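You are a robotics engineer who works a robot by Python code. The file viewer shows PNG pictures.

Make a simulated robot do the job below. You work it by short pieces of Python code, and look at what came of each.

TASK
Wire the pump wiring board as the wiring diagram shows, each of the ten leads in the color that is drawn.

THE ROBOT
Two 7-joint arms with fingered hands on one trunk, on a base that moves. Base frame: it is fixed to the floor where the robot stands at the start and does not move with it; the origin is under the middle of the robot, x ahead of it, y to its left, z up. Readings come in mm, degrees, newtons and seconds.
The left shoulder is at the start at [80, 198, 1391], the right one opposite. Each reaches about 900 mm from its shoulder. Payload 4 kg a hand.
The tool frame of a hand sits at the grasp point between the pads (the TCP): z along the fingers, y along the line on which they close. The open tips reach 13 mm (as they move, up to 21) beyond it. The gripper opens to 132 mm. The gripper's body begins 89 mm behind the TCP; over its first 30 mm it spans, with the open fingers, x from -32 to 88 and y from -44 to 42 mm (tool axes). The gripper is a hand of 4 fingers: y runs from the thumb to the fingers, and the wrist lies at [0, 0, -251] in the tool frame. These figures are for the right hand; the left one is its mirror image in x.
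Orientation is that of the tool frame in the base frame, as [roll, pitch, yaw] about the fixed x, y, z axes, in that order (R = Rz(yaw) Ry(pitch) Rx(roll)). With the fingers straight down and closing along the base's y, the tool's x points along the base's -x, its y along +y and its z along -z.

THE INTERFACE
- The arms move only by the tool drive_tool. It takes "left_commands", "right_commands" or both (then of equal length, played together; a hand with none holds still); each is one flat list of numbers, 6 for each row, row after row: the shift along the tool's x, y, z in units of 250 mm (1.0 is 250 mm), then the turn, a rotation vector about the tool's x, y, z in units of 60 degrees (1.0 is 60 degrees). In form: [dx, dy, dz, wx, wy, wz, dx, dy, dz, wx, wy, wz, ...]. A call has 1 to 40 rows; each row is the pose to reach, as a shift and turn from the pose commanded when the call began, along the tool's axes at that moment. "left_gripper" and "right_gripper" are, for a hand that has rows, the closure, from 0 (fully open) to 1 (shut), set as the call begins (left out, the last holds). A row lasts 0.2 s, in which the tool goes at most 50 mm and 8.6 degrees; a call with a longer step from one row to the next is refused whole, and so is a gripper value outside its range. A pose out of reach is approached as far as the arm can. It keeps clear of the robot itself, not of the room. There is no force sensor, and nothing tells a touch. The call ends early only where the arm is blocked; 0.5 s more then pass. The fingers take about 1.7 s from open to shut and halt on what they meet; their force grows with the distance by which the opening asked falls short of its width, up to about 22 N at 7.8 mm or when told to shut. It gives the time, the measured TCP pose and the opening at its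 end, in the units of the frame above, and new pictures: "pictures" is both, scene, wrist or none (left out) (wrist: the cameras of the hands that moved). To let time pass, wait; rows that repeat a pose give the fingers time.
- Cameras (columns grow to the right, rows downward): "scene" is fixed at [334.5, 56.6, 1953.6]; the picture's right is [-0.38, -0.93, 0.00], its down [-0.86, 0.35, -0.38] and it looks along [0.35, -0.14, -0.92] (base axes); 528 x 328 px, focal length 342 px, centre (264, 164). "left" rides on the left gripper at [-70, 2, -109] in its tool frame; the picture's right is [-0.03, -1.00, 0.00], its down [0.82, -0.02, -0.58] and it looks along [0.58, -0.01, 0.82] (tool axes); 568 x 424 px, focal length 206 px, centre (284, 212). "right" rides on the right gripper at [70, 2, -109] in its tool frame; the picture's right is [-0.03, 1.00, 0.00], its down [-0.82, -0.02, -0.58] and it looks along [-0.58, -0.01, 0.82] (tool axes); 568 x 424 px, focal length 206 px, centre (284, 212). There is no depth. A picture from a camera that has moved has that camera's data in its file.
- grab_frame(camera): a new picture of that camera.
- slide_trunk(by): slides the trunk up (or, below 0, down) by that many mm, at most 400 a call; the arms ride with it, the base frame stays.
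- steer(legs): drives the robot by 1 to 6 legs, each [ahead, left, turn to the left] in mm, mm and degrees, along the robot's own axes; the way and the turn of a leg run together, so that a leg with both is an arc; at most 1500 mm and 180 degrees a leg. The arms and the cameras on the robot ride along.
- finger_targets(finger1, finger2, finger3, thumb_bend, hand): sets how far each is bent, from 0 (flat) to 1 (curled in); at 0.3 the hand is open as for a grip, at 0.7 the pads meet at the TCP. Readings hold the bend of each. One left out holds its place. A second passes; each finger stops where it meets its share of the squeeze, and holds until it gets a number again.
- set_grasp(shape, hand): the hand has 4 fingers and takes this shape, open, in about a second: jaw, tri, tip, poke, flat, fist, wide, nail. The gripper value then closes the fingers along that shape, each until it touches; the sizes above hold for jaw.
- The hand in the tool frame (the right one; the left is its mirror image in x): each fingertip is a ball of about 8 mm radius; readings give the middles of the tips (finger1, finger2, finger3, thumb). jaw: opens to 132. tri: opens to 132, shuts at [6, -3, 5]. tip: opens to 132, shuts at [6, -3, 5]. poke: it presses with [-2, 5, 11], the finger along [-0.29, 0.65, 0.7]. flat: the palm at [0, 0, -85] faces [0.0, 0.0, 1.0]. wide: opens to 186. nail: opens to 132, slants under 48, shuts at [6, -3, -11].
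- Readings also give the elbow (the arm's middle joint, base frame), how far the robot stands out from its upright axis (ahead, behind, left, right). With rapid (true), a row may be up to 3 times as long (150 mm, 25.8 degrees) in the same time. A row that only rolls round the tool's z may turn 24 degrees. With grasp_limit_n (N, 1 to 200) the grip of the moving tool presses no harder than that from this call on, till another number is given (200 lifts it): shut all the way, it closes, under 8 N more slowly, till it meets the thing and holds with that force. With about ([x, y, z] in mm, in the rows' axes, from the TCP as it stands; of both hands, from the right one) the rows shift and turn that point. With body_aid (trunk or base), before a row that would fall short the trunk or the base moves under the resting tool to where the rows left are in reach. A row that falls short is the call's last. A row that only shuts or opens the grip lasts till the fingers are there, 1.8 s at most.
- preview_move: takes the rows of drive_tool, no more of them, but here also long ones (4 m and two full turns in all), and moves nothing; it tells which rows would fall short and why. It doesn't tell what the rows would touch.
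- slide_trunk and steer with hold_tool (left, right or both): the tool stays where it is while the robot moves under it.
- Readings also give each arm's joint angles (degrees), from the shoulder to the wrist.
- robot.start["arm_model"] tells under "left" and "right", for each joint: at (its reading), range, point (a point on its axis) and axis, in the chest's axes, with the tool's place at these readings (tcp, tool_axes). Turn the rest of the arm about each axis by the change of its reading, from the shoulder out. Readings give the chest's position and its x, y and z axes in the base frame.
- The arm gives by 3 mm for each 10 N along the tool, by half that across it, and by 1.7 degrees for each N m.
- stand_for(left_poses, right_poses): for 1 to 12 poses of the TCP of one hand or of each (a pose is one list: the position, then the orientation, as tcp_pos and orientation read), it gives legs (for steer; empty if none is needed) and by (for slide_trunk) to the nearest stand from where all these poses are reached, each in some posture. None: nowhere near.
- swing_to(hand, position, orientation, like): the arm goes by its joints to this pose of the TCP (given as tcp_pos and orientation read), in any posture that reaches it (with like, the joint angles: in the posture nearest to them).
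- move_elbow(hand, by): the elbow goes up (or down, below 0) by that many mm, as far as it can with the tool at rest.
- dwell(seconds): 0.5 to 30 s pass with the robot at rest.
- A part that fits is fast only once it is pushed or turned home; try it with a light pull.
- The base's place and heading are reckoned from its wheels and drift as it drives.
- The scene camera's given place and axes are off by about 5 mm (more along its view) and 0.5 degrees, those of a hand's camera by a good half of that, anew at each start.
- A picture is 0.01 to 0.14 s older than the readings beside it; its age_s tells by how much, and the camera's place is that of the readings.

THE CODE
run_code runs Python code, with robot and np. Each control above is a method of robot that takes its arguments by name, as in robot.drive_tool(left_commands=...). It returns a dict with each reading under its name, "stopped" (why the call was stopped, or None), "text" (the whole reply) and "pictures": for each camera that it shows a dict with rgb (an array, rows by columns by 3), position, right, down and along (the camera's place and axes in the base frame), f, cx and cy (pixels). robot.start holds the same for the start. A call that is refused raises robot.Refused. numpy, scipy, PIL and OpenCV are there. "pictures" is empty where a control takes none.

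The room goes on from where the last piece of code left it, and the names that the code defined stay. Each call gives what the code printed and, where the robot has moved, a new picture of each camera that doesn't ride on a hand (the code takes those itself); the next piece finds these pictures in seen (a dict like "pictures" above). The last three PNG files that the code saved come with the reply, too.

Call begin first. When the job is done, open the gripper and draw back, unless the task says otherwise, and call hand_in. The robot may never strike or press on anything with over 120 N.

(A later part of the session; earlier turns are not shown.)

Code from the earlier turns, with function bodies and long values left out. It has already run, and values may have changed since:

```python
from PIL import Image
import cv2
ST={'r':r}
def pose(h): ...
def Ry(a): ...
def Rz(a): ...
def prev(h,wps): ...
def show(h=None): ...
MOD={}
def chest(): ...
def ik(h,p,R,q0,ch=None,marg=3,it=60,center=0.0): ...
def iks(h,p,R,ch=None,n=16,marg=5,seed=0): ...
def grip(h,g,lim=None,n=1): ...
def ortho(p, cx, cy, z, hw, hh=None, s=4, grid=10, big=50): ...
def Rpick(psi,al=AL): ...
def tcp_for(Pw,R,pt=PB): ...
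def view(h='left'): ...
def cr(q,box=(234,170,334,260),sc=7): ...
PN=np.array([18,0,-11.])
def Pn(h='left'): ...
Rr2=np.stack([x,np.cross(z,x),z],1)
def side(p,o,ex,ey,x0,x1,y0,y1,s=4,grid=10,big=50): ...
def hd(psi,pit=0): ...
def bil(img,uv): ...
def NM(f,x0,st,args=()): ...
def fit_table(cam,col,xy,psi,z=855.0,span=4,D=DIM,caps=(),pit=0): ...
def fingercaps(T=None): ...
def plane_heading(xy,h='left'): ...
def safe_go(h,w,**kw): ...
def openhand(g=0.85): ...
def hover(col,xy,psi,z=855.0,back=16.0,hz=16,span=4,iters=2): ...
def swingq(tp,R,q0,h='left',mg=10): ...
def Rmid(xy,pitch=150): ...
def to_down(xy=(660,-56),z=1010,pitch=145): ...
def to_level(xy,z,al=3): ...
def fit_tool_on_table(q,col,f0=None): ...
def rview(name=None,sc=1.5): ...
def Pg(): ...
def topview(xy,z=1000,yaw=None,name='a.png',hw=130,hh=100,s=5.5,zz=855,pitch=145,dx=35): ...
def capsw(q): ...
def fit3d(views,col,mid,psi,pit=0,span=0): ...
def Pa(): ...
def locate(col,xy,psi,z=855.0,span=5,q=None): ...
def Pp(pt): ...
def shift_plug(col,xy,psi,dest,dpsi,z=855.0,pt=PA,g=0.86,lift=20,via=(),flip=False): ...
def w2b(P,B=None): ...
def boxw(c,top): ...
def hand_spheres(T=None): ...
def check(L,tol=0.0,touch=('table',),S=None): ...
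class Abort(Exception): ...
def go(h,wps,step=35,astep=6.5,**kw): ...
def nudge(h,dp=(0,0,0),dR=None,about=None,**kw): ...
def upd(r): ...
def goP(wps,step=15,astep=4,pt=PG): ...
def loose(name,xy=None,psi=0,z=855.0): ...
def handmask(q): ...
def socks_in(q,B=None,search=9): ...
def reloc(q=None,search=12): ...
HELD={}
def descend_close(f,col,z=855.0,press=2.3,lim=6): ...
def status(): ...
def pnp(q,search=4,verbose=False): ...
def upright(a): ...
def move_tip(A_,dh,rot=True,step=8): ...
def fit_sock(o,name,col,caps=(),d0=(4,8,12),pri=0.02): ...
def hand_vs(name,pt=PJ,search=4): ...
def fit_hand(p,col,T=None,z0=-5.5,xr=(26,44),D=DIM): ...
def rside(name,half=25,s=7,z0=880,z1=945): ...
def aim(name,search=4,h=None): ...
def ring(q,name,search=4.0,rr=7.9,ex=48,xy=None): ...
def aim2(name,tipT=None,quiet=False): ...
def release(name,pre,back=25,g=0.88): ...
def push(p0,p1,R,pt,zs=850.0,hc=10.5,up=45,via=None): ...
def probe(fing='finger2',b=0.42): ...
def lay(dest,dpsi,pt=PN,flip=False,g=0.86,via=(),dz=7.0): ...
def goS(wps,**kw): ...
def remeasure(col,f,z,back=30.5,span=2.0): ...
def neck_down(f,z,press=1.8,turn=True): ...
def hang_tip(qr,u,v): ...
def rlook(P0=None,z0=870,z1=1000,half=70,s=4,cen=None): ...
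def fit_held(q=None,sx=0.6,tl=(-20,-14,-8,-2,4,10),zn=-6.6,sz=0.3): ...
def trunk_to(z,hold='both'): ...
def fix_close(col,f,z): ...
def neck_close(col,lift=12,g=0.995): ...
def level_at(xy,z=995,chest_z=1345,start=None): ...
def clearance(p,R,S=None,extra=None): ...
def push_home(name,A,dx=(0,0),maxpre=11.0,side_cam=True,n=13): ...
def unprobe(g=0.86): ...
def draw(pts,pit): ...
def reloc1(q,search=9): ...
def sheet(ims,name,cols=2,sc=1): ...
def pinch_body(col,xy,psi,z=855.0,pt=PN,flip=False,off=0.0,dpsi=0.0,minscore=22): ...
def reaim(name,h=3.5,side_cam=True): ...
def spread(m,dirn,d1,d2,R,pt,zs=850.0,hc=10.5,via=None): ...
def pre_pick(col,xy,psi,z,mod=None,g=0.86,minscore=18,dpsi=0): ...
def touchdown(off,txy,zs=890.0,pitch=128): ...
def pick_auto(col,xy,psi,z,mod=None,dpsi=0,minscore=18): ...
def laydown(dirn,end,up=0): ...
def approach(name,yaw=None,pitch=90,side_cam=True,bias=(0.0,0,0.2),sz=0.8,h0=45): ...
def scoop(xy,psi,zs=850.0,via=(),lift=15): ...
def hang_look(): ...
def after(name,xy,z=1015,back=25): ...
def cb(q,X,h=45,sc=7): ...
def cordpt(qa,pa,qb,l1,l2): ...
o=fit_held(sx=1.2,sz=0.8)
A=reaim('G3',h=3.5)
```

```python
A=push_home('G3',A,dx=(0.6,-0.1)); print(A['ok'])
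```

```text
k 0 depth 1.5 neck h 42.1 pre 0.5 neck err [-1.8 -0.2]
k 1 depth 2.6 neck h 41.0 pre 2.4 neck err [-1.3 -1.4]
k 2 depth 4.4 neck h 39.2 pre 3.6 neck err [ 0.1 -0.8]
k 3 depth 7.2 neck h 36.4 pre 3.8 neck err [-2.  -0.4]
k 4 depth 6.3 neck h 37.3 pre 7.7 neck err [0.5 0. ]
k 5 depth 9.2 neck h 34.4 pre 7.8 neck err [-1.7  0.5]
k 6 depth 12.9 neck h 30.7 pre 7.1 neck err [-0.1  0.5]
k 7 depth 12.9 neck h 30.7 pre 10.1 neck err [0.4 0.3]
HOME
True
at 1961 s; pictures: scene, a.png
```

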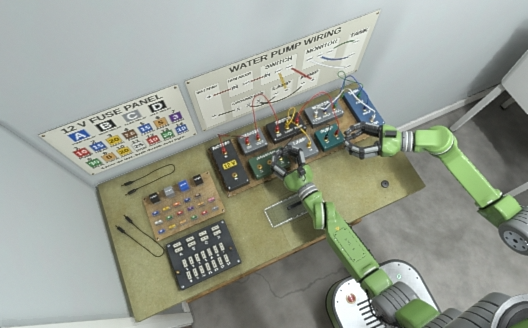

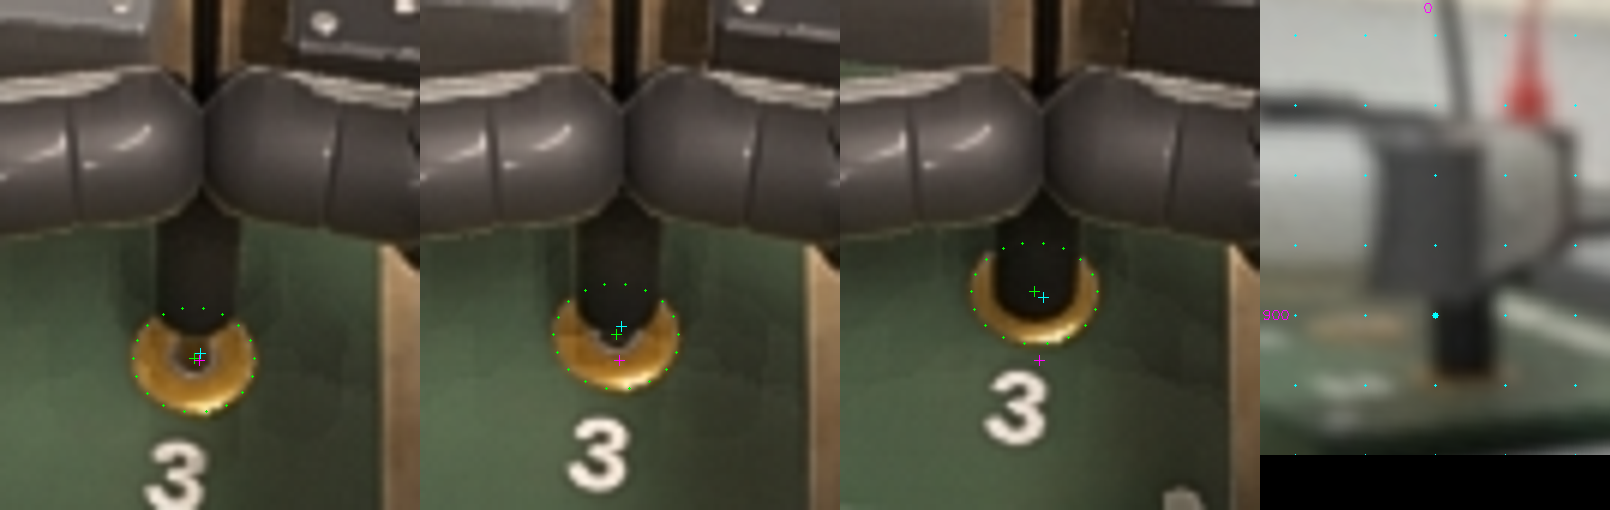

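```python
q=release('G3',ST['pre']); im=cr(q,(234,170,334,280),4); im0=q['rgb']
p,R=pose('left'); zb=R[:,2].copy(); zb[2]=0
nudge('left',-zb*6+[0,8,45],step=12); im1=view()['rgb']; im2=rview()[1]
sheet([im,im0,im1,im2],'a.png',cols=2); show('left')
```

```text
left [726.0, -146.7, 983.9] [-177.0, 86.9, -168.5] gap 16.6 J [9.7, -22.7, 40.1, 66.1, -21.6, 4.4, 109.4] elb [183.0, -231.3, 1069.7]
at 1966 s; pictures: scene, a.png
```

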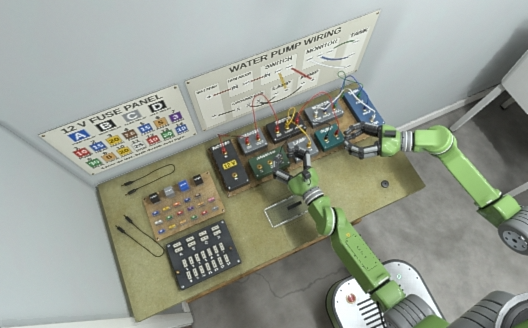

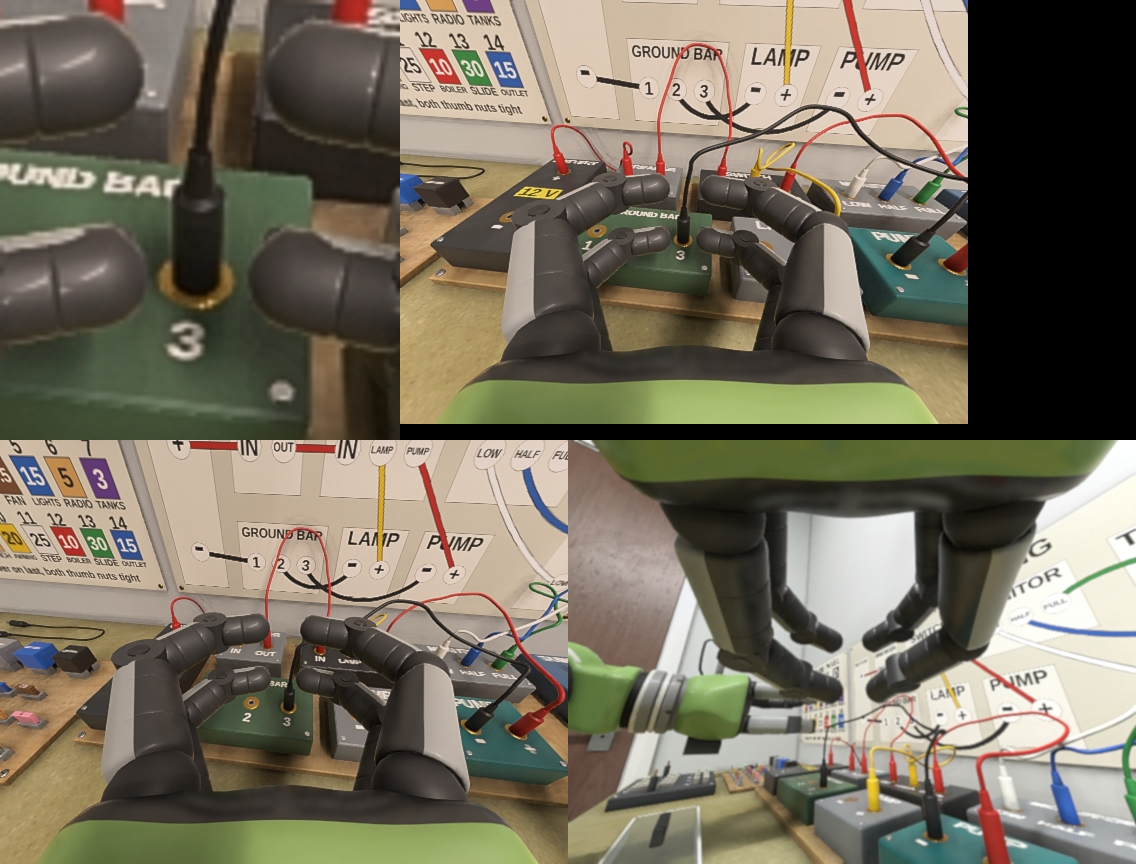

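```python
nudge('left',[0,0,30],step=12)
print(to_down((665,-170),1075))
print(safe_go('right',[(np.array([650,-480,1080.]),Rr2),(np.array([610,-720,1120.]),Rz(-10)@Rr2)],step=30)); show('right'); show('left')
print({k:v for k,v in ST['r'].items() if 'base' in k or 'chest' in k})
```

```text
swing [   7.  -10.   58.   80.   38. -115.  128.] -> [7.5, -11.7, 62.9, 77.7, 38.1, -115.0, 128.3]
True
pose err [-3.2 -2.4  1.2] 0.2 []
True
right [606.8, -722.4, 1121.2] [179.5, 75.7, -131.6] gap 11.9 J [44.0, -13.3, 53.8, 72.7, -143.8, 121.4, -19.6] elb [231.9, -702.1, 1098.0]
left [682.7, -168.8, 1080.5] [-180.0, 35.0, -172.2] gap 16.6 J [7.6, -11.6, 63.0, 77.6, 38.1, -115.0, 128.3] elb [280.8, -220.8, 1122.3]
{'chest position': [83.9, -436.3, 1363.9], 'chest axes': [[1.0, 0.0005, -0.0019], [-0.0005, 1.0, 0.0009], [0.0019, -0.0009, 1.0]]}
at 1973 s; pictures: scene
```

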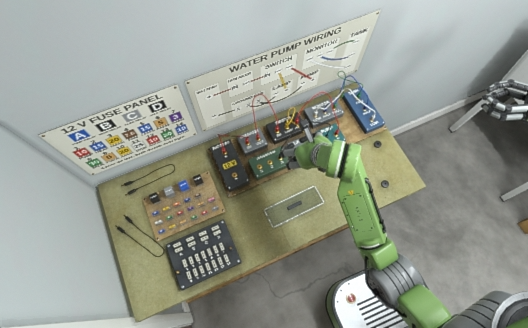

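```python
r=upd(robot.steer(legs=[[0,395,0],[60,0,0]])); print([ (k,v) for k,v in r.items() if 'chest p' in k or 'base' in k or 'heading' in k]); show('left'); show('right')
goS([([700,60,1040],Rmid((700,60),145))],step=25,pt=PN); upd(robot.dwell(seconds=0.5))
q=view(); reloc(q,search=14)
Image.fromarray(cv2.resize(q['rgb'],None,fx=2.5,fy=2.5,interpolation=cv2.INTER_CUBIC)).save('a.png')
```

```text
[('robot x, y, heading', [145.5, -48.7, -0.4]), ('chest position', [151.2, -55.8, 1363.1])]
left [750.8, 209.3, 1077.6] [-179.9, 34.9, -173.0] gap 16.6 J [7.7, -11.5, 63.0, 77.5, 38.5, -115.1, 127.9] elb [341.9, 159.7, 1120.2]
right [672.1, -343.7, 1119.1] [179.2, 75.4, -132.2] gap 11.9 J [43.8, -13.2, 53.8, 72.8, -144.0, 121.3, -19.5] elb [293.4, -322.6, 1096.8]
pose err [-4.44 -0.59  2.79] 0.2 []
reloc 3 B [838.52  12.54   2.26] shift [-0.72 -4.59  0.04] med res 0.08
at 1979 s; pictures: scene, a.png
```

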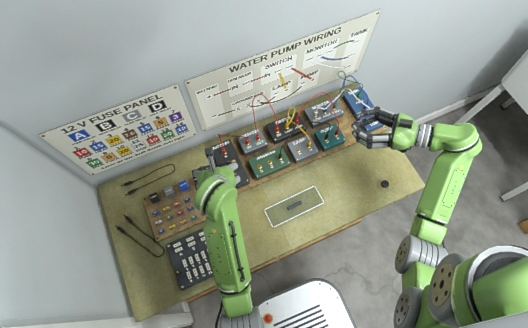

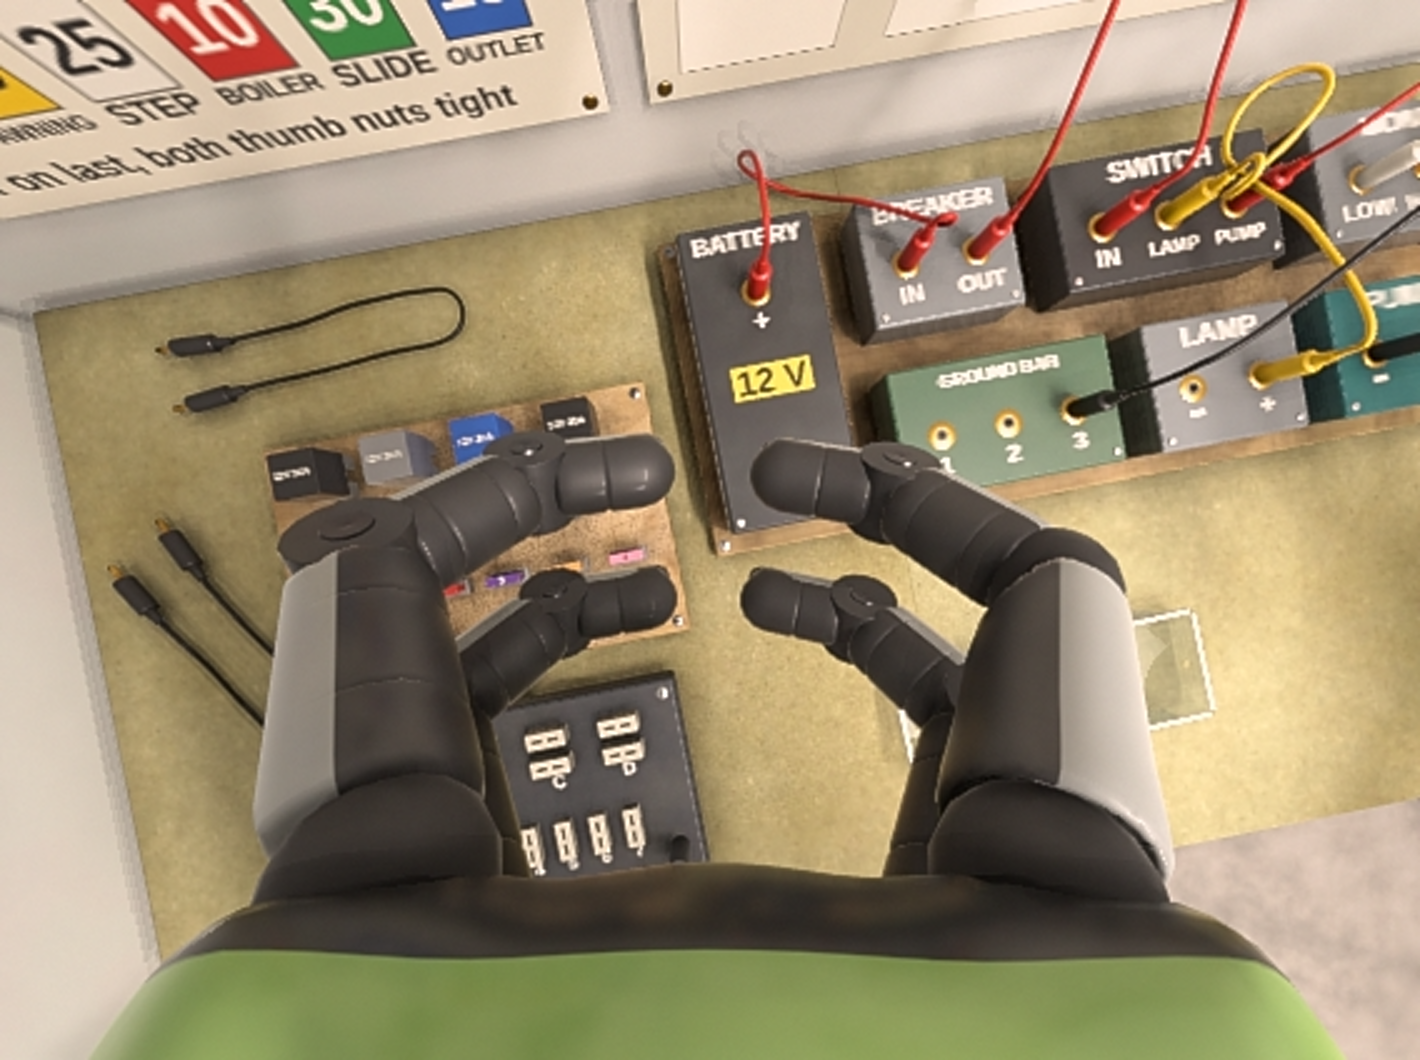

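```python
goS([([720,220,1020],Rmid((720,220),145))],step=25,pt=PN)
trunk_to(1280)
q=topview((775,270),z=985,name=None,dx=45); qA=q
Image.fromarray(ortho(q,820,290,853,160,100,5.5)).save('a.png')
q=topview((670,340),z=975,name=None,dx=45); qB=q
Image.fromarray(ortho(q,700,360,855,110,110,5.5)).save('b.png'); show('left')
```

```text
chest z 1290.1
pose err [-1.27 -3.54  2.  ] 0.4 []
left [627.6, 318.0, 977.0] [-179.9, 34.7, -155.7] gap 16.6 J [23.7, -32.5, 65.1, 94.8, 37.0, -113.3, 127.9] elb [253.3, 154.9, 1026.9]
at 1987 s; pictures: scene, a.png, b.png
```

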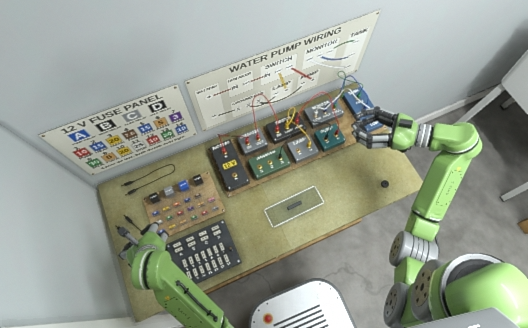

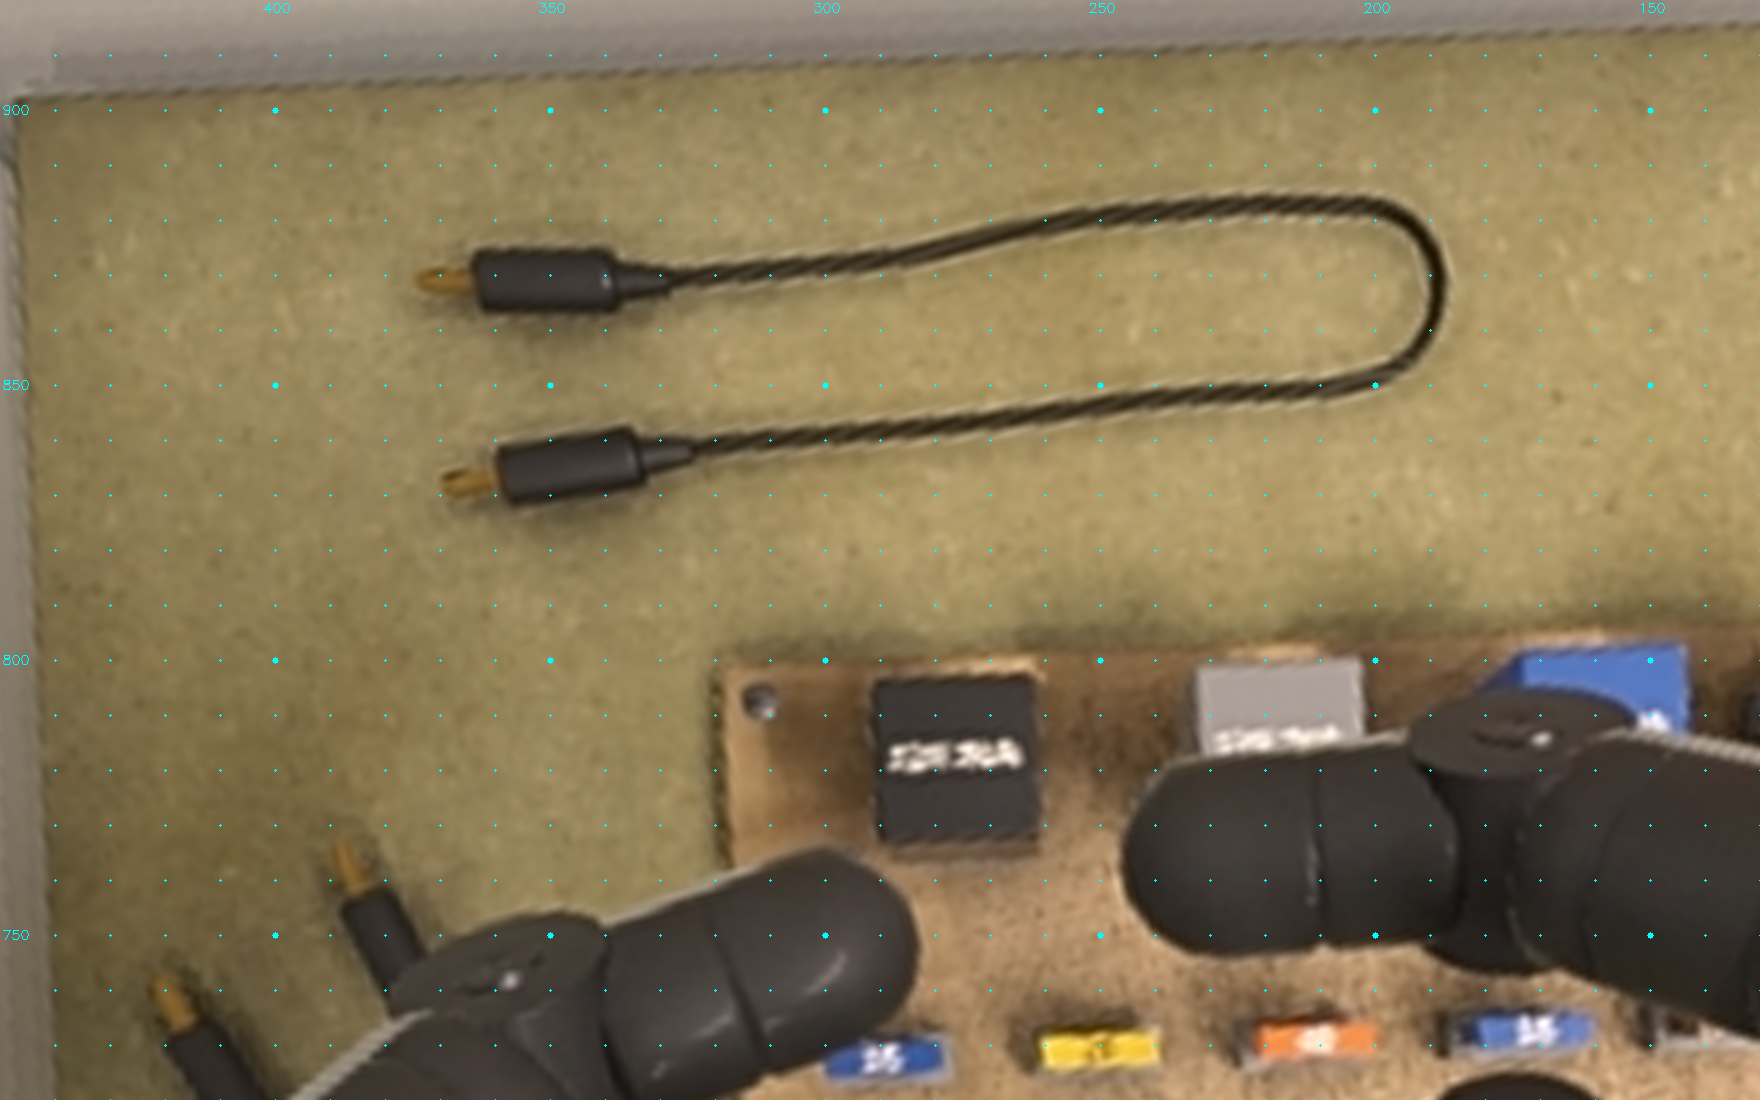

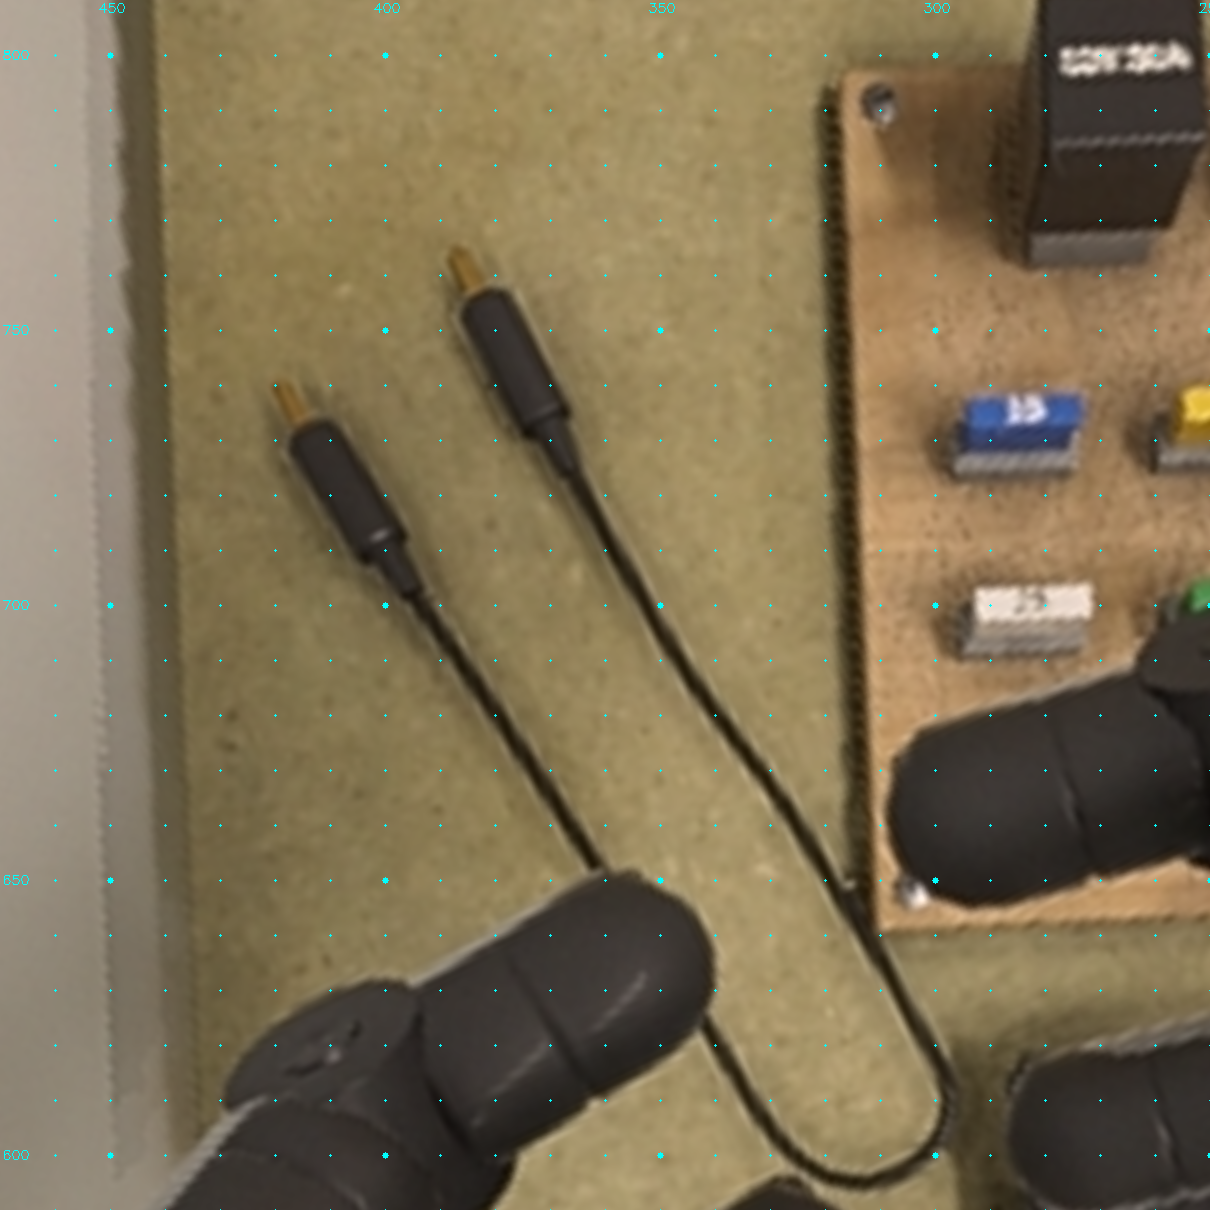

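```python
for xy,ps in [((866,188.5),2),((860,190.5),-15),((855,194),-30),((851,201),-45)]:
    R=Rpick(ps,0); tp=tcp_for([*xy,856],R,PN); print(xy,ps,clearance(tp,R)[:4])
    qs=iks('left',tp,R); print([np.round(q_[0] if isinstance(q_,tuple) else q_).tolist() for q_ in qs][:3])
print(w2b([[911,190]]))
```

```text
(866, 188.5) 2 [(-2.1, 'table', [-18.0, 16.0, -11.0]), (17.4, 'tray', [-18.0, 37.0, -20.0]), (17.6, 'wall', [0.0, 0.0, -245.0]), (21.6, 'relays', [-18.0, 53.0, -47.0])]
[]
(860, 190.5) -15 [(-2.1, 'table', [-18.0, 16.0, -11.0]), (1.9, 'relays', [-18.0, 53.0, -47.0]), (3.5, 'tray', [-18.0, 37.0, -20.0]), (22.7, 'wall', [0.0, 0.0, -245.0])]
[]
(855, 194) -30 [(-11.5, 'relays', [-18.0, 53.0, -47.0]), (-2.4, 'tray', [-18.0, 37.0, -20.0]), (-2.1, 'table', [-18.0, 16.0, -11.0]), (22.4, 'wall', [18.0, -53.0, -47.0])]
[[6.0, 70.0, -11.0, 22.0, 150.0, 97.0, 25.0], [6.0, 70.0, -9.0, 19.0, 29.0, -96.0, -97.0]]
(851, 201) -45 [(-16.5, 'relays', [-18.0, 53.0, -47.0]), (-3.8, 'tray', [-18.0, 26.0, -15.0]), (-2.1, 'table', [-18.0, 16.0, -11.0]), (15.4, 'wall', [18.0, -53.0, -47.0])]
[[7.0, 70.0, -10.0, 20.0, 151.0, 96.0, 9.0], [7.0, 71.0, -10.0, 19.0, 29.0, -96.0, -113.0]]
[[-174.46   79.44    0.  ]]
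at 1987 s; pictures: none, as the robot has not moved
```

```python
c,C=chest(); print(c)
for cz in (1270,1250,1230,1210):
    R=Rpick(0,0); tp=tcp_for([866,188.5,856],R,PN)
    ch=(np.array([c[0],c[1],cz]),C)
    q_,e=ik('left',tp,R,[3,55,0,30,29,-96,-60],ch,3); print(cz,np.round(q_),round(e,1))
    qs=iks('left',tp,R,ch); print('   ',[np.round(x).tolist() for x in qs][:3])
print(MOD['left'].keys()); print(MOD['left'].get('lo'),MOD['left'].get('hi'), MOD['left'].get('rng'))
print(ST['r']['text'][:1500])
```

```text
[ 146.2  -56.1 1290.7]
1270 [  5.  74. -12.  19.  30. -97. -65.] 0.9
    [[5.0, 74.0, -12.0, 19.0, 150.0, 97.0, 56.0], [5.0, 74.0, -12.0, 19.0, 30.0, -97.0, -65.0]]
1250 [   5.   66.   -1.   23.   34. -107.  -60.] 0.2
    [[5.0, 71.0, -13.0, 32.0, 145.0, 109.0, 51.0], [5.0, 66.0, 1.0, 21.0, 33.0, -106.0, -61.0]]
1230 [   5.   63.    3.   26.   37. -113.  -57.] 0.1
    [[5.0, 68.0, -11.0, 37.0, 141.0, 116.0, 47.0], [5.0, 62.0, 6.0, 23.0, 36.0, -112.0, -58.0]]
1210 [   5.   62.    7.   27.   40. -118.  -55.] 0.1
    [[5.0, 68.0, -10.0, 40.0, 138.0, 121.0, 44.0], [5.0, 61.0, 9.0, 25.0, 39.0, -117.0, -55.0]]
dict_keys(['at', 'rng', 'pt', 'ax', 'tcp', 'R'])
None None [[-107.  107.]
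 [ -66.  124.]
 [ -26.   95.]
 [   2.  147.]
 [-164.  164.]
 [-164.  164.]
 [-172.  172.]]
time: 1986.7
left_tcp_pos: [627.6, 318.0, 977.0]
left_orientation: [-179.9, 34.7, -155.7]
left_finger_gap: 16.6
left_shape: nail
left_bend: [0.71, 0.71, 0.71, 0.56]
left_fingertips: [[-17.1, 15.7, -10.9], [17.7, 15.6, -11.0], [17.4, -16.3, -11.3], [-17.4, -16.1, -11.3]]
left_joint angles: [23.7, -32.5, 65.1, 94.8, 37.0, -113.3, 127.9]
left_elbow: [253.3, 154.9, 1026.9]
right_tcp_pos: [668.7, -343.6, 1119.6]
right_orientation: [-179.9, 75.5, -131.3]
right_finger_gap: 11.9
right_shape: jaw
right_bend: [0.66, 0.67, 0.66, 0.67]
right_fingertips: [[17.3, 14.3, 5.6], [-17.7, 14.6, 5.9], [-18.6, -14.0, 4.7], [18.2, -15.5, 6.3]]
right_joint angles: [43.7, -8.2, 55.5, 78.3, -144.3, 124.9, -9.6]
right_elbow: [311.7, -339.6, 1037.6]
trunk travel left (down, up): [-700.0, 140.0]
robot x, y, heading: [145.1, -48.7, -0.4]
stands out: [559.0, 275.0, 436.0, 534.0]
chest position: [146.2, -56.1, 1290.7]
chest axes: [[1.0, -0.0039, -0.0012], [0.0039, 1.0, 0.0004], [0.0012, -0.0004, 1.0]]
at 1987 s; pictures: none, as the robot has not moved
```

```python
goS([([700,250,990],Rpick(190,-20)),([720,215,975],Rpick(150,0))],step=20,astep=6,pt=PN)
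trunk_to(1240)
goS([([730,205,965],Rpick(100,0)),([750,200,960],Rpick(50,0)),([780,195,955],Rpick(2,0)),([850,190,935],Rpick(2,0))],step=20,astep=7,pt=PN); show('left')
upd(robot.dwell(seconds=0.5)); q=view()
sheet([ortho(q,850,200,852,70,70,6),cv2.resize(q['rgb'],None,fx=1.5,fy=1.5)],'a.png')
```

```text
chest z 1250.3
pose err [-1.31 -2.27  2.8 ] 0.4 []
left [830.7, 187.1, 926.8] [-180.0, -0.3, 2.2] gap 16.6 J [4.4, 50.8, 19.1, 35.6, 48.8, -132.8, -43.2] elb [524.2, 165.8, 1132.0]
at 2000 s; pictures: scene, a.png
```

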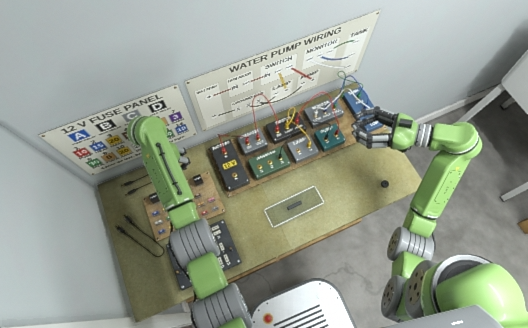

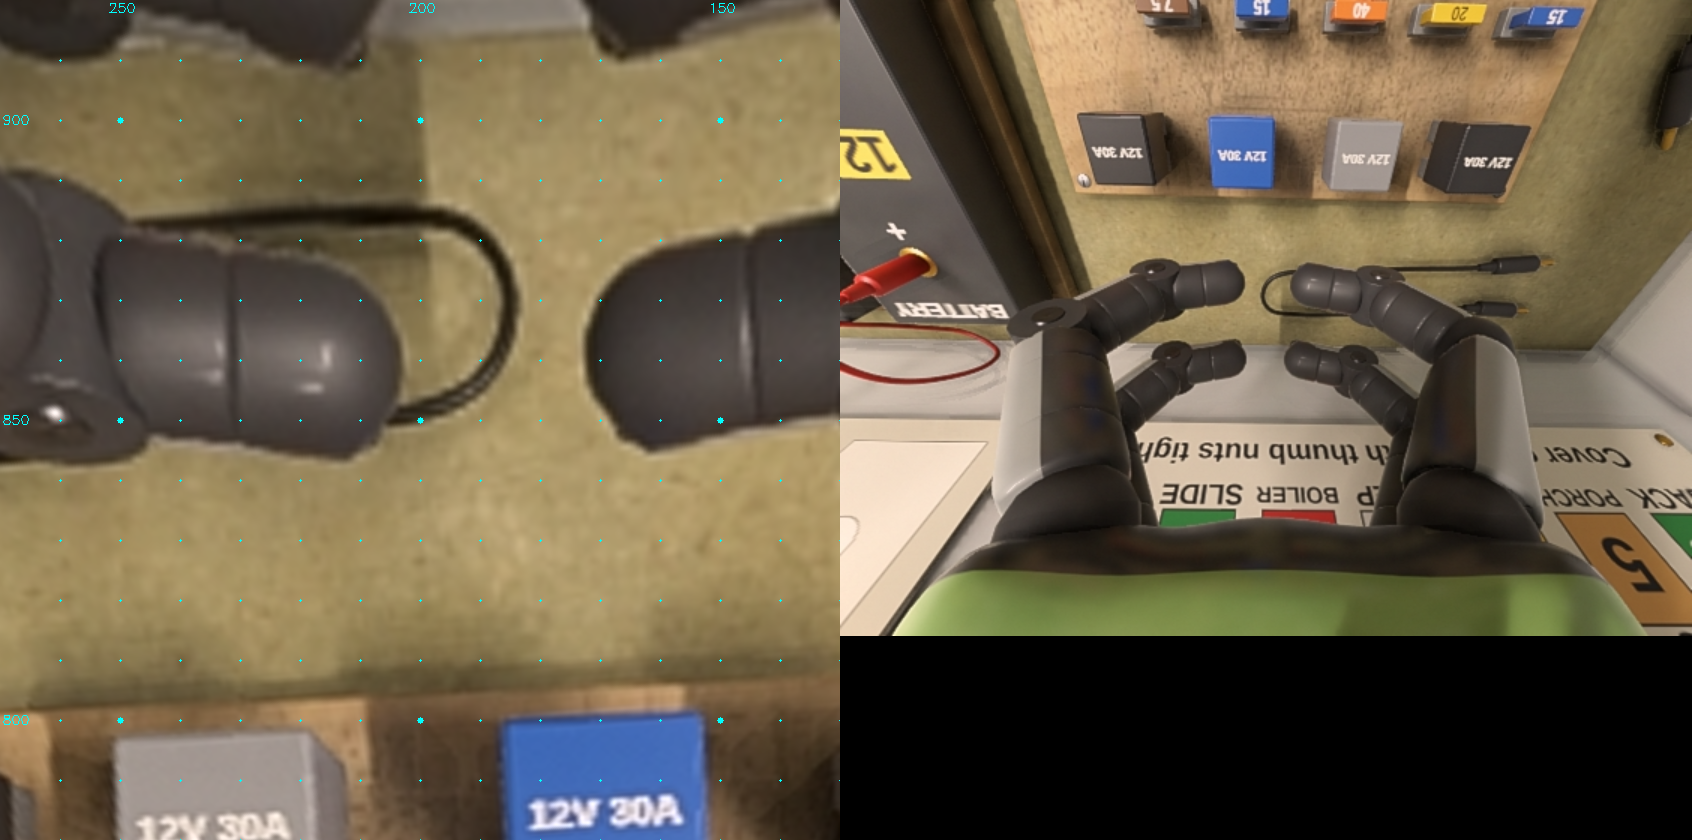

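```python
ims=scoop((866.5,186),2,lift=18)
sheet(ims,'a.png'); show('left')
```

```text
pose err [ 0.99  2.23 -2.  ] 0.1 []
down [868.56 187.07 858.13]
nail 0.0 [0.75, 0.75, 0.75, 0.84] [[-18.3, 5.2, -9.9], [18.1, 5.6, -8.6], [18.0, -6.1, -9.7], [-18.2, -4.8, -10.6]]
left [848.9, 186.1, 862.9] [179.4, -0.2, 2.1] gap 0.0 J [4.4, 62.9, 1.5, 27.0, 36.6, -111.1, -56.0] elb [538.4, 166.0, 1146.1]
at 2012 s; pictures: scene, a.png
```

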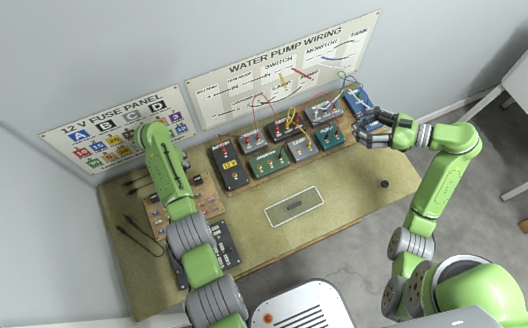

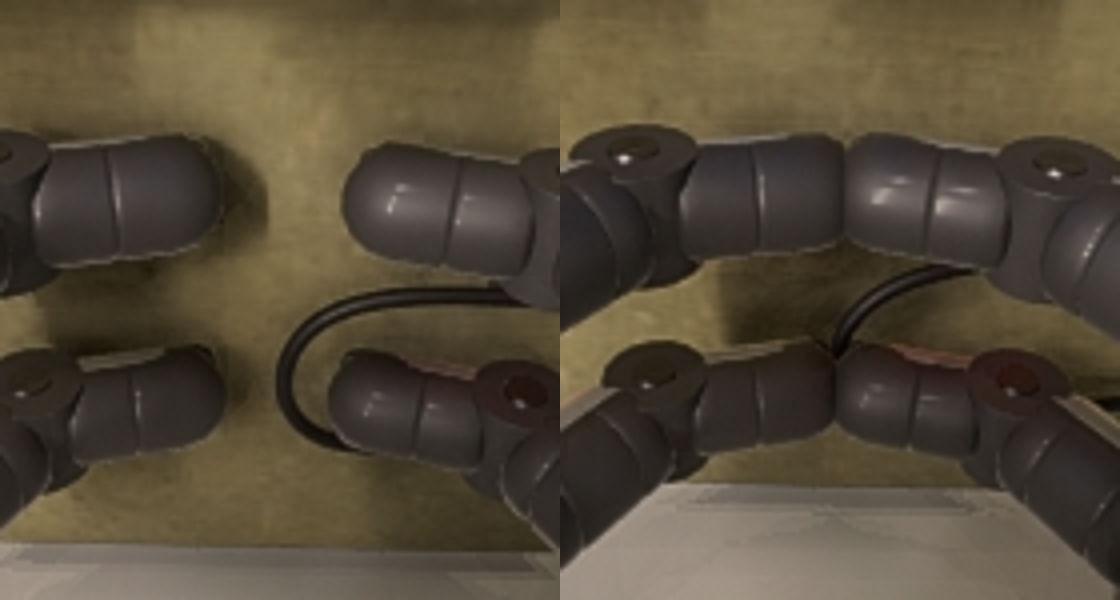

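```python
R=Rpick(2,0)
goS([([860,205,920],R),([855,235,965],R)],step=10,pt=PN); im0=view()['rgb']
trunk_to(1340)
goS([([850,275,1020],R),([846,295,1070],R),([840,295,1105],R)],step=10,pt=PN); upd(robot.dwell(seconds=1.0)); show('left')
q=view(); qr,imr=rview()
P0=Pn(); sheet([im0,q['rgb'],side(qr,[P0[0],P0[1],0],[1,0,0],[0,0,1],-80,80,850,1130,2.5)],'a.png',cols=3)
```

```text
chest z 1334.0
left [822.8, 294.5, 1096.6] [179.6, -0.2, 1.8] gap 0.0 J [14.7, 59.1, 31.7, 17.9, 53.9, -139.2, -49.2] elb [529.0, 220.8, 1284.9]
at 2031 s; pictures: scene, a.png
```

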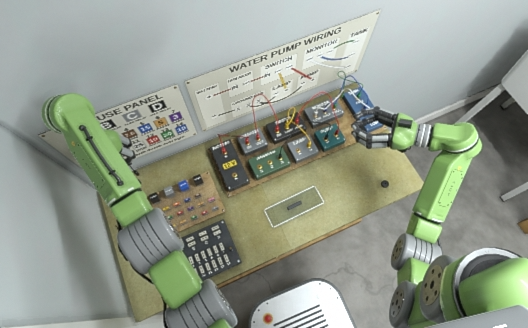

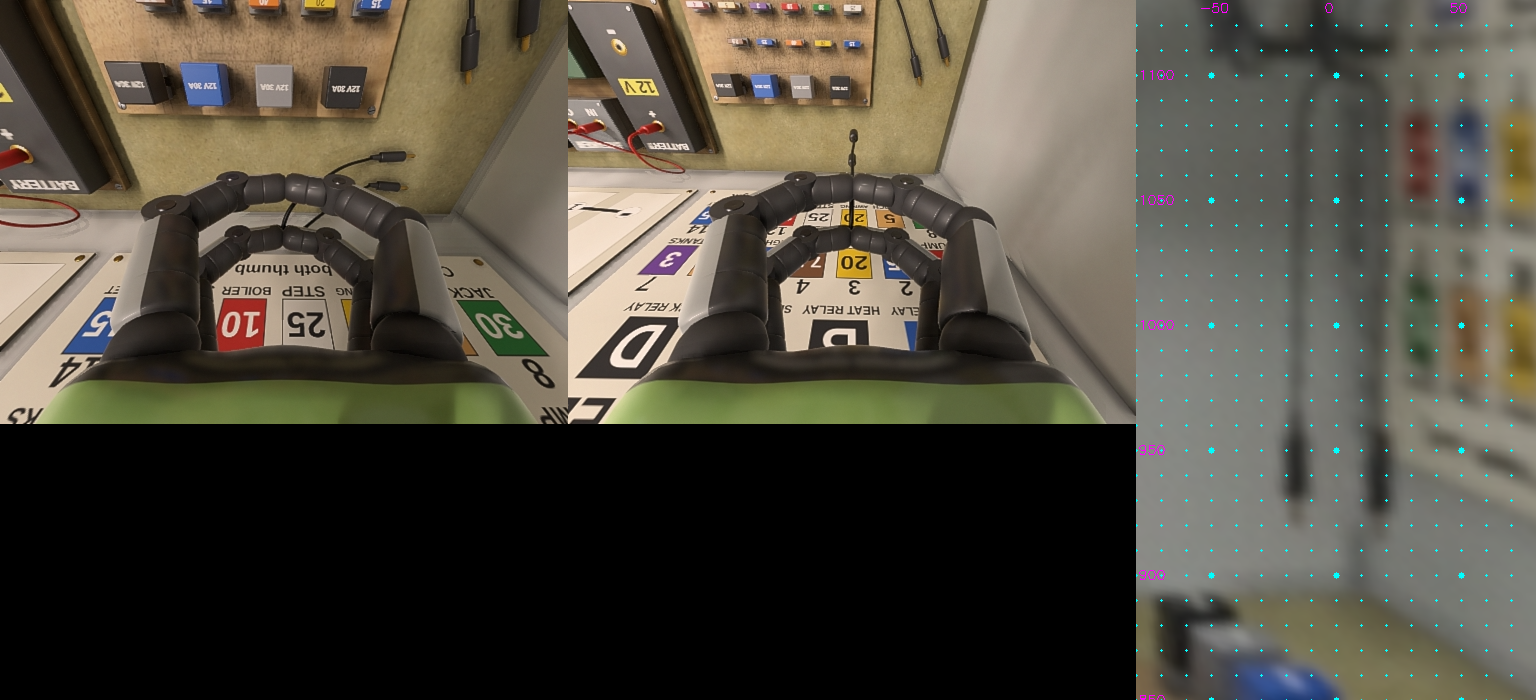

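```python
R=Rpick(2,0)
goS([([800,270,1122],R)],step=10,pt=PN)
trunk_to(1400)
Rl=Rpick(52,0)
print(prev('left',[(tcp_for([680,150,1122],Rpick(25,0),PN),Rpick(25,0)),(tcp_for([560,48,1122],Rl,PN),Rl),(tcp_for([560,48,1040],Rl,PN),Rl),(tcp_for([690,-54,905],Rl,PN),Rl)])[:500])
goS([([680,150,1122],Rpick(25,0)),([590,60,1115],Rpick(45,0)),([560,48,1075],Rl)],step=10,pt=PN); upd(robot.dwell(seconds=2.0)); show('left')
q=view(); qr,imr=rview(); P0=Pn()
sheet([q['rgb'],side(qr,[P0[0],P0[1],0],hd(52),[0,0,1],-80,80,840,1100,2.5)],'a.png',cols=3)
```

```text
chest z 1391.7
left hand would fall short: row 3, 4, 5 (row 3: joint 3, 6 at its end (1 is at the shoulder); short by 64.0 mm and 11.0 degrees; another posture of the arm reaches the last pose; with body_aid the robot looks for a place from which the rows are in reach)
left fingertips at the last pose, as now bent (base frame): [[674.0, -87.0, 905.0], [697.0, -59.0, 904.0], [687.0, -51.0, 905.0], [665.0, -81.0, 905.0]]
pose err [-1.69 -2.59  1.1 ] 0.4 []
NOT REACHABLE left hand would fall short: row 1, 2 (row 1: joint 3, 6 at its end (1 is at the shoulder); short by 52.0 mm and 8.0 degrees; no clear posture reaches the last pose from here; it does with the base -71.0 mm ahead and 71.0 to the left; it does with the tool turned by [0.0, -15.0, 0.0] degrees about the base axes; with body_aid the robot looks for a place from which the rows are in reach)
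left fingertips at the last pos
Traceback (most recent call last):
  File "code254", line 6, in <module>
    goS([([680,150,1122],Rpick(25,0)),([590,60,1115],Rpick(45,0)),([560,48,1075],Rl)],step=10,pt=PN); upd(robot.dwell(seconds=2.0)); show('left')
    ~~~^^^^^^^^^^^^^^^^^^^^^^^^^^^^^^^^^^^^^^^^^^^^^^^^^^^^^^^^^^^^^^^^^^^^^^^^^^^^^^^^^^^^^^^^^^^^^
  File "code125", line 2, in goS
    for w_ in wps: goP([w_],**kw)
                   ~~~^^^^^^^^^^^
  File "code66", line 66, in goP
    if not safe_go('left',[(tcp_for(P_,R_,pt),R_) for P_,R_ in wps],step=step,astep=astep): raise Abort()
                                                                                            ^^^^^^^^^^^^^
Abort
at 2044 s; pictures: scene
```

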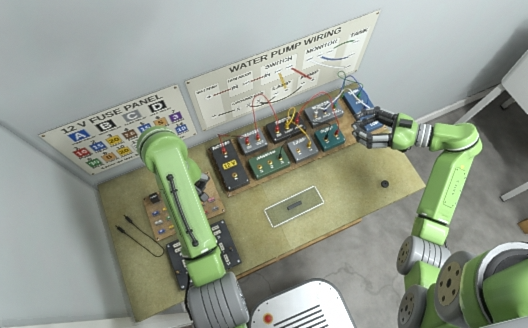

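```python
show('left')
Rl=Ry(-20)@Rpick(52,0)
w=[([640,100,1118],Ry(-12)@Rpick(38,0)),([590,58,1110],Rl),([560,48,1075],Rl)]
t=prev('left',[(tcp_for(p_,R_,PN),R_) for p_,R_ in w+[([560,48,1040],Rl),([690,-54,905],Rpick(52,0))]]); print(t[:400])
goS(w,step=10,pt=PN); upd(robot.dwell(seconds=2.0)); show('left')
q=view(); qr,imr=rview(); P0=Pn()
sheet([q['rgb'],side(qr,[P0[0],P0[1],0],hd(52),[0,0,1],-80,80,840,1100,2.5)],'a.png',cols=3)
```

```text
left [662.0, 139.8, 1112.1] [179.9, -0.1, 25.4] gap 0.0 J [-0.1, -7.3, 96.6, 28.4, 71.9, -161.3, 7.5] elb [372.5, 138.5, 1257.8]
every row is in reach
left fingertips at the last pose, as now bent (base frame): [[674.0, -84.0, 904.0], [697.0, -56.0, 903.0], [687.0, -49.0, 904.0], [665.0, -79.0, 904.0]]
pose err [2.69 2.08 0.11] 0.4 []
left [554.3, 33.1, 1061.4] [164.1, -12.1, 53.8] gap 0.0 J [-23.7, -49.2, 81.8, 91.7, 41.5, -134.0, 32.1] elb [219.9, 145.5, 1157.5]
at 2057 s; pictures: scene, a.png
```

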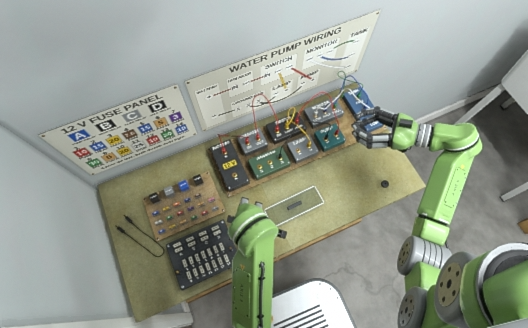

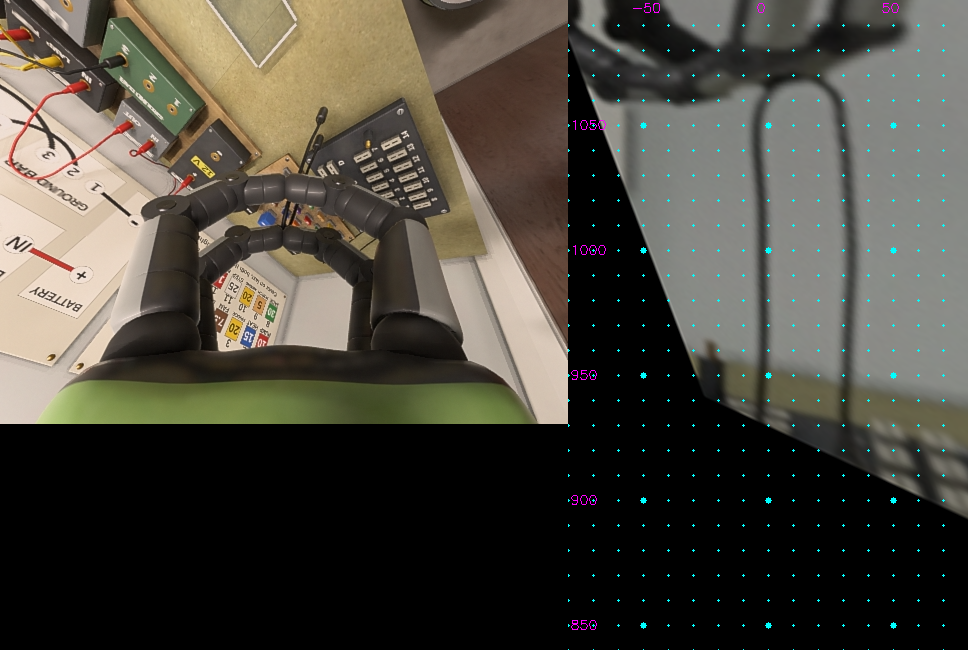

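```python
print(P0)
sheet([ortho(q,570,50,895,70,70,5),ortho(q,570,50,850,70,70,5)],'a.png')
```

```text
[ 560.95   47.29 1075.52]
at 2057 s; pictures: a.png
```

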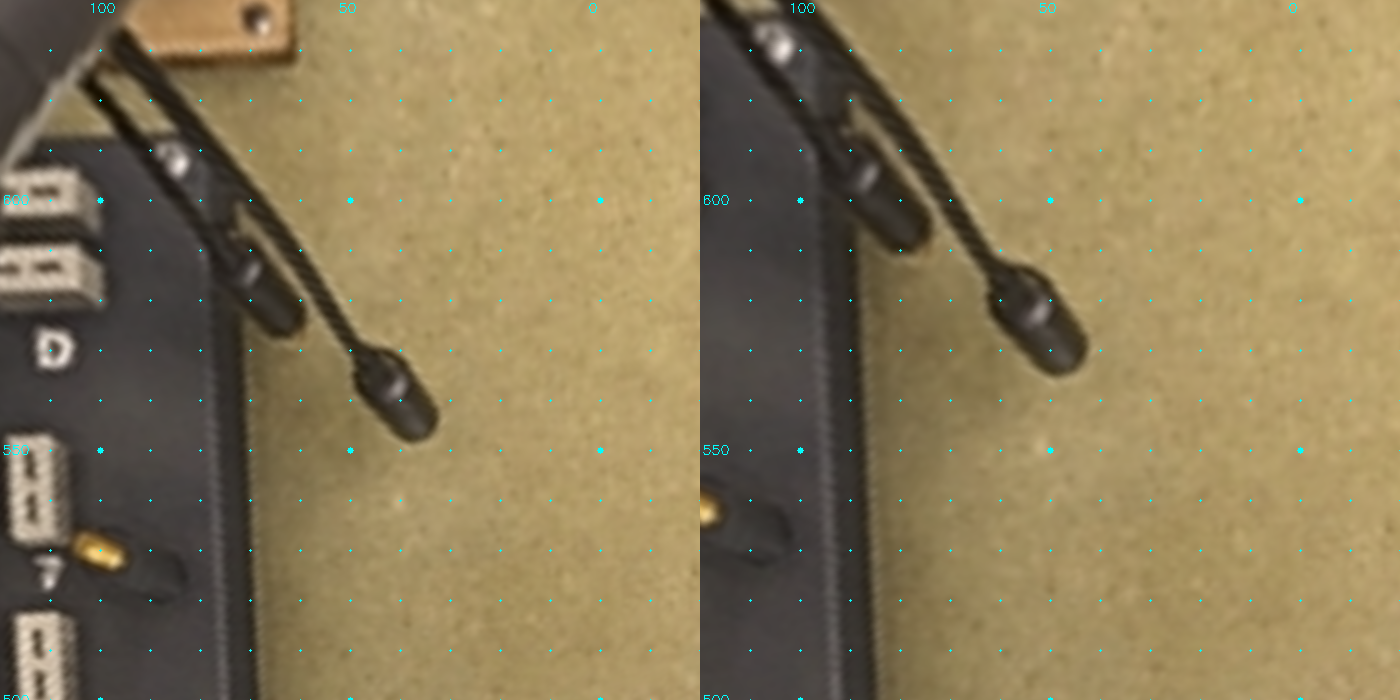

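```python
P1=np.array([557,43,850.]); u=hd(-38)
goS([(P1+[0,0,190],Rl)],step=8,pt=PN); upd(robot.dwell(seconds=1.0))
pts=[(12,186,20),(32,180,20),(58,170,17),(88,152,13),(118,127,9),(142,98,5),(158,70,0),(166,52,0)]
W=[(P1+u*a+[0,0,h],Ry(-t_)@Rpick(52,0)) for a,h,t_ in pts]
for k in range(0,8,2): goP(W[k:k+2],step=8,pt=PN)
grip('left',0.86,200); upd(robot.dwell(seconds=0.6)); im0=view()['rgb']
nudge('left',[-10,8,50],step=10)
goS([([650,0,975],Rpick(110,-5)),([610,30,985],Rpick(160,-25))],step=20,astep=7,pt=PN)
trunk_to(1300)
q=topview((590,30),z=985,name=None,dx=20); show('left')
sheet([ortho(q,620,10,855,110,100,5),im0],'a.png')
```

```text
pose err [-0.26 -1.41 -3.47] 0.2 []
pose err [-2.02 -0.74  3.11] 0.7 []
chest z 1310.7
pose err [-0.67 -2.94 -0.9 ] 0.1 []
left [570.5, 33.2, 985.1] [180.0, 35.0, 162.9] gap 18.0 J [-17.8, -61.4, 79.2, 103.5, 32.2, -104.4, 123.6] elb [166.7, 164.9, 1063.2]
at 2085 s; pictures: scene, a.png
```

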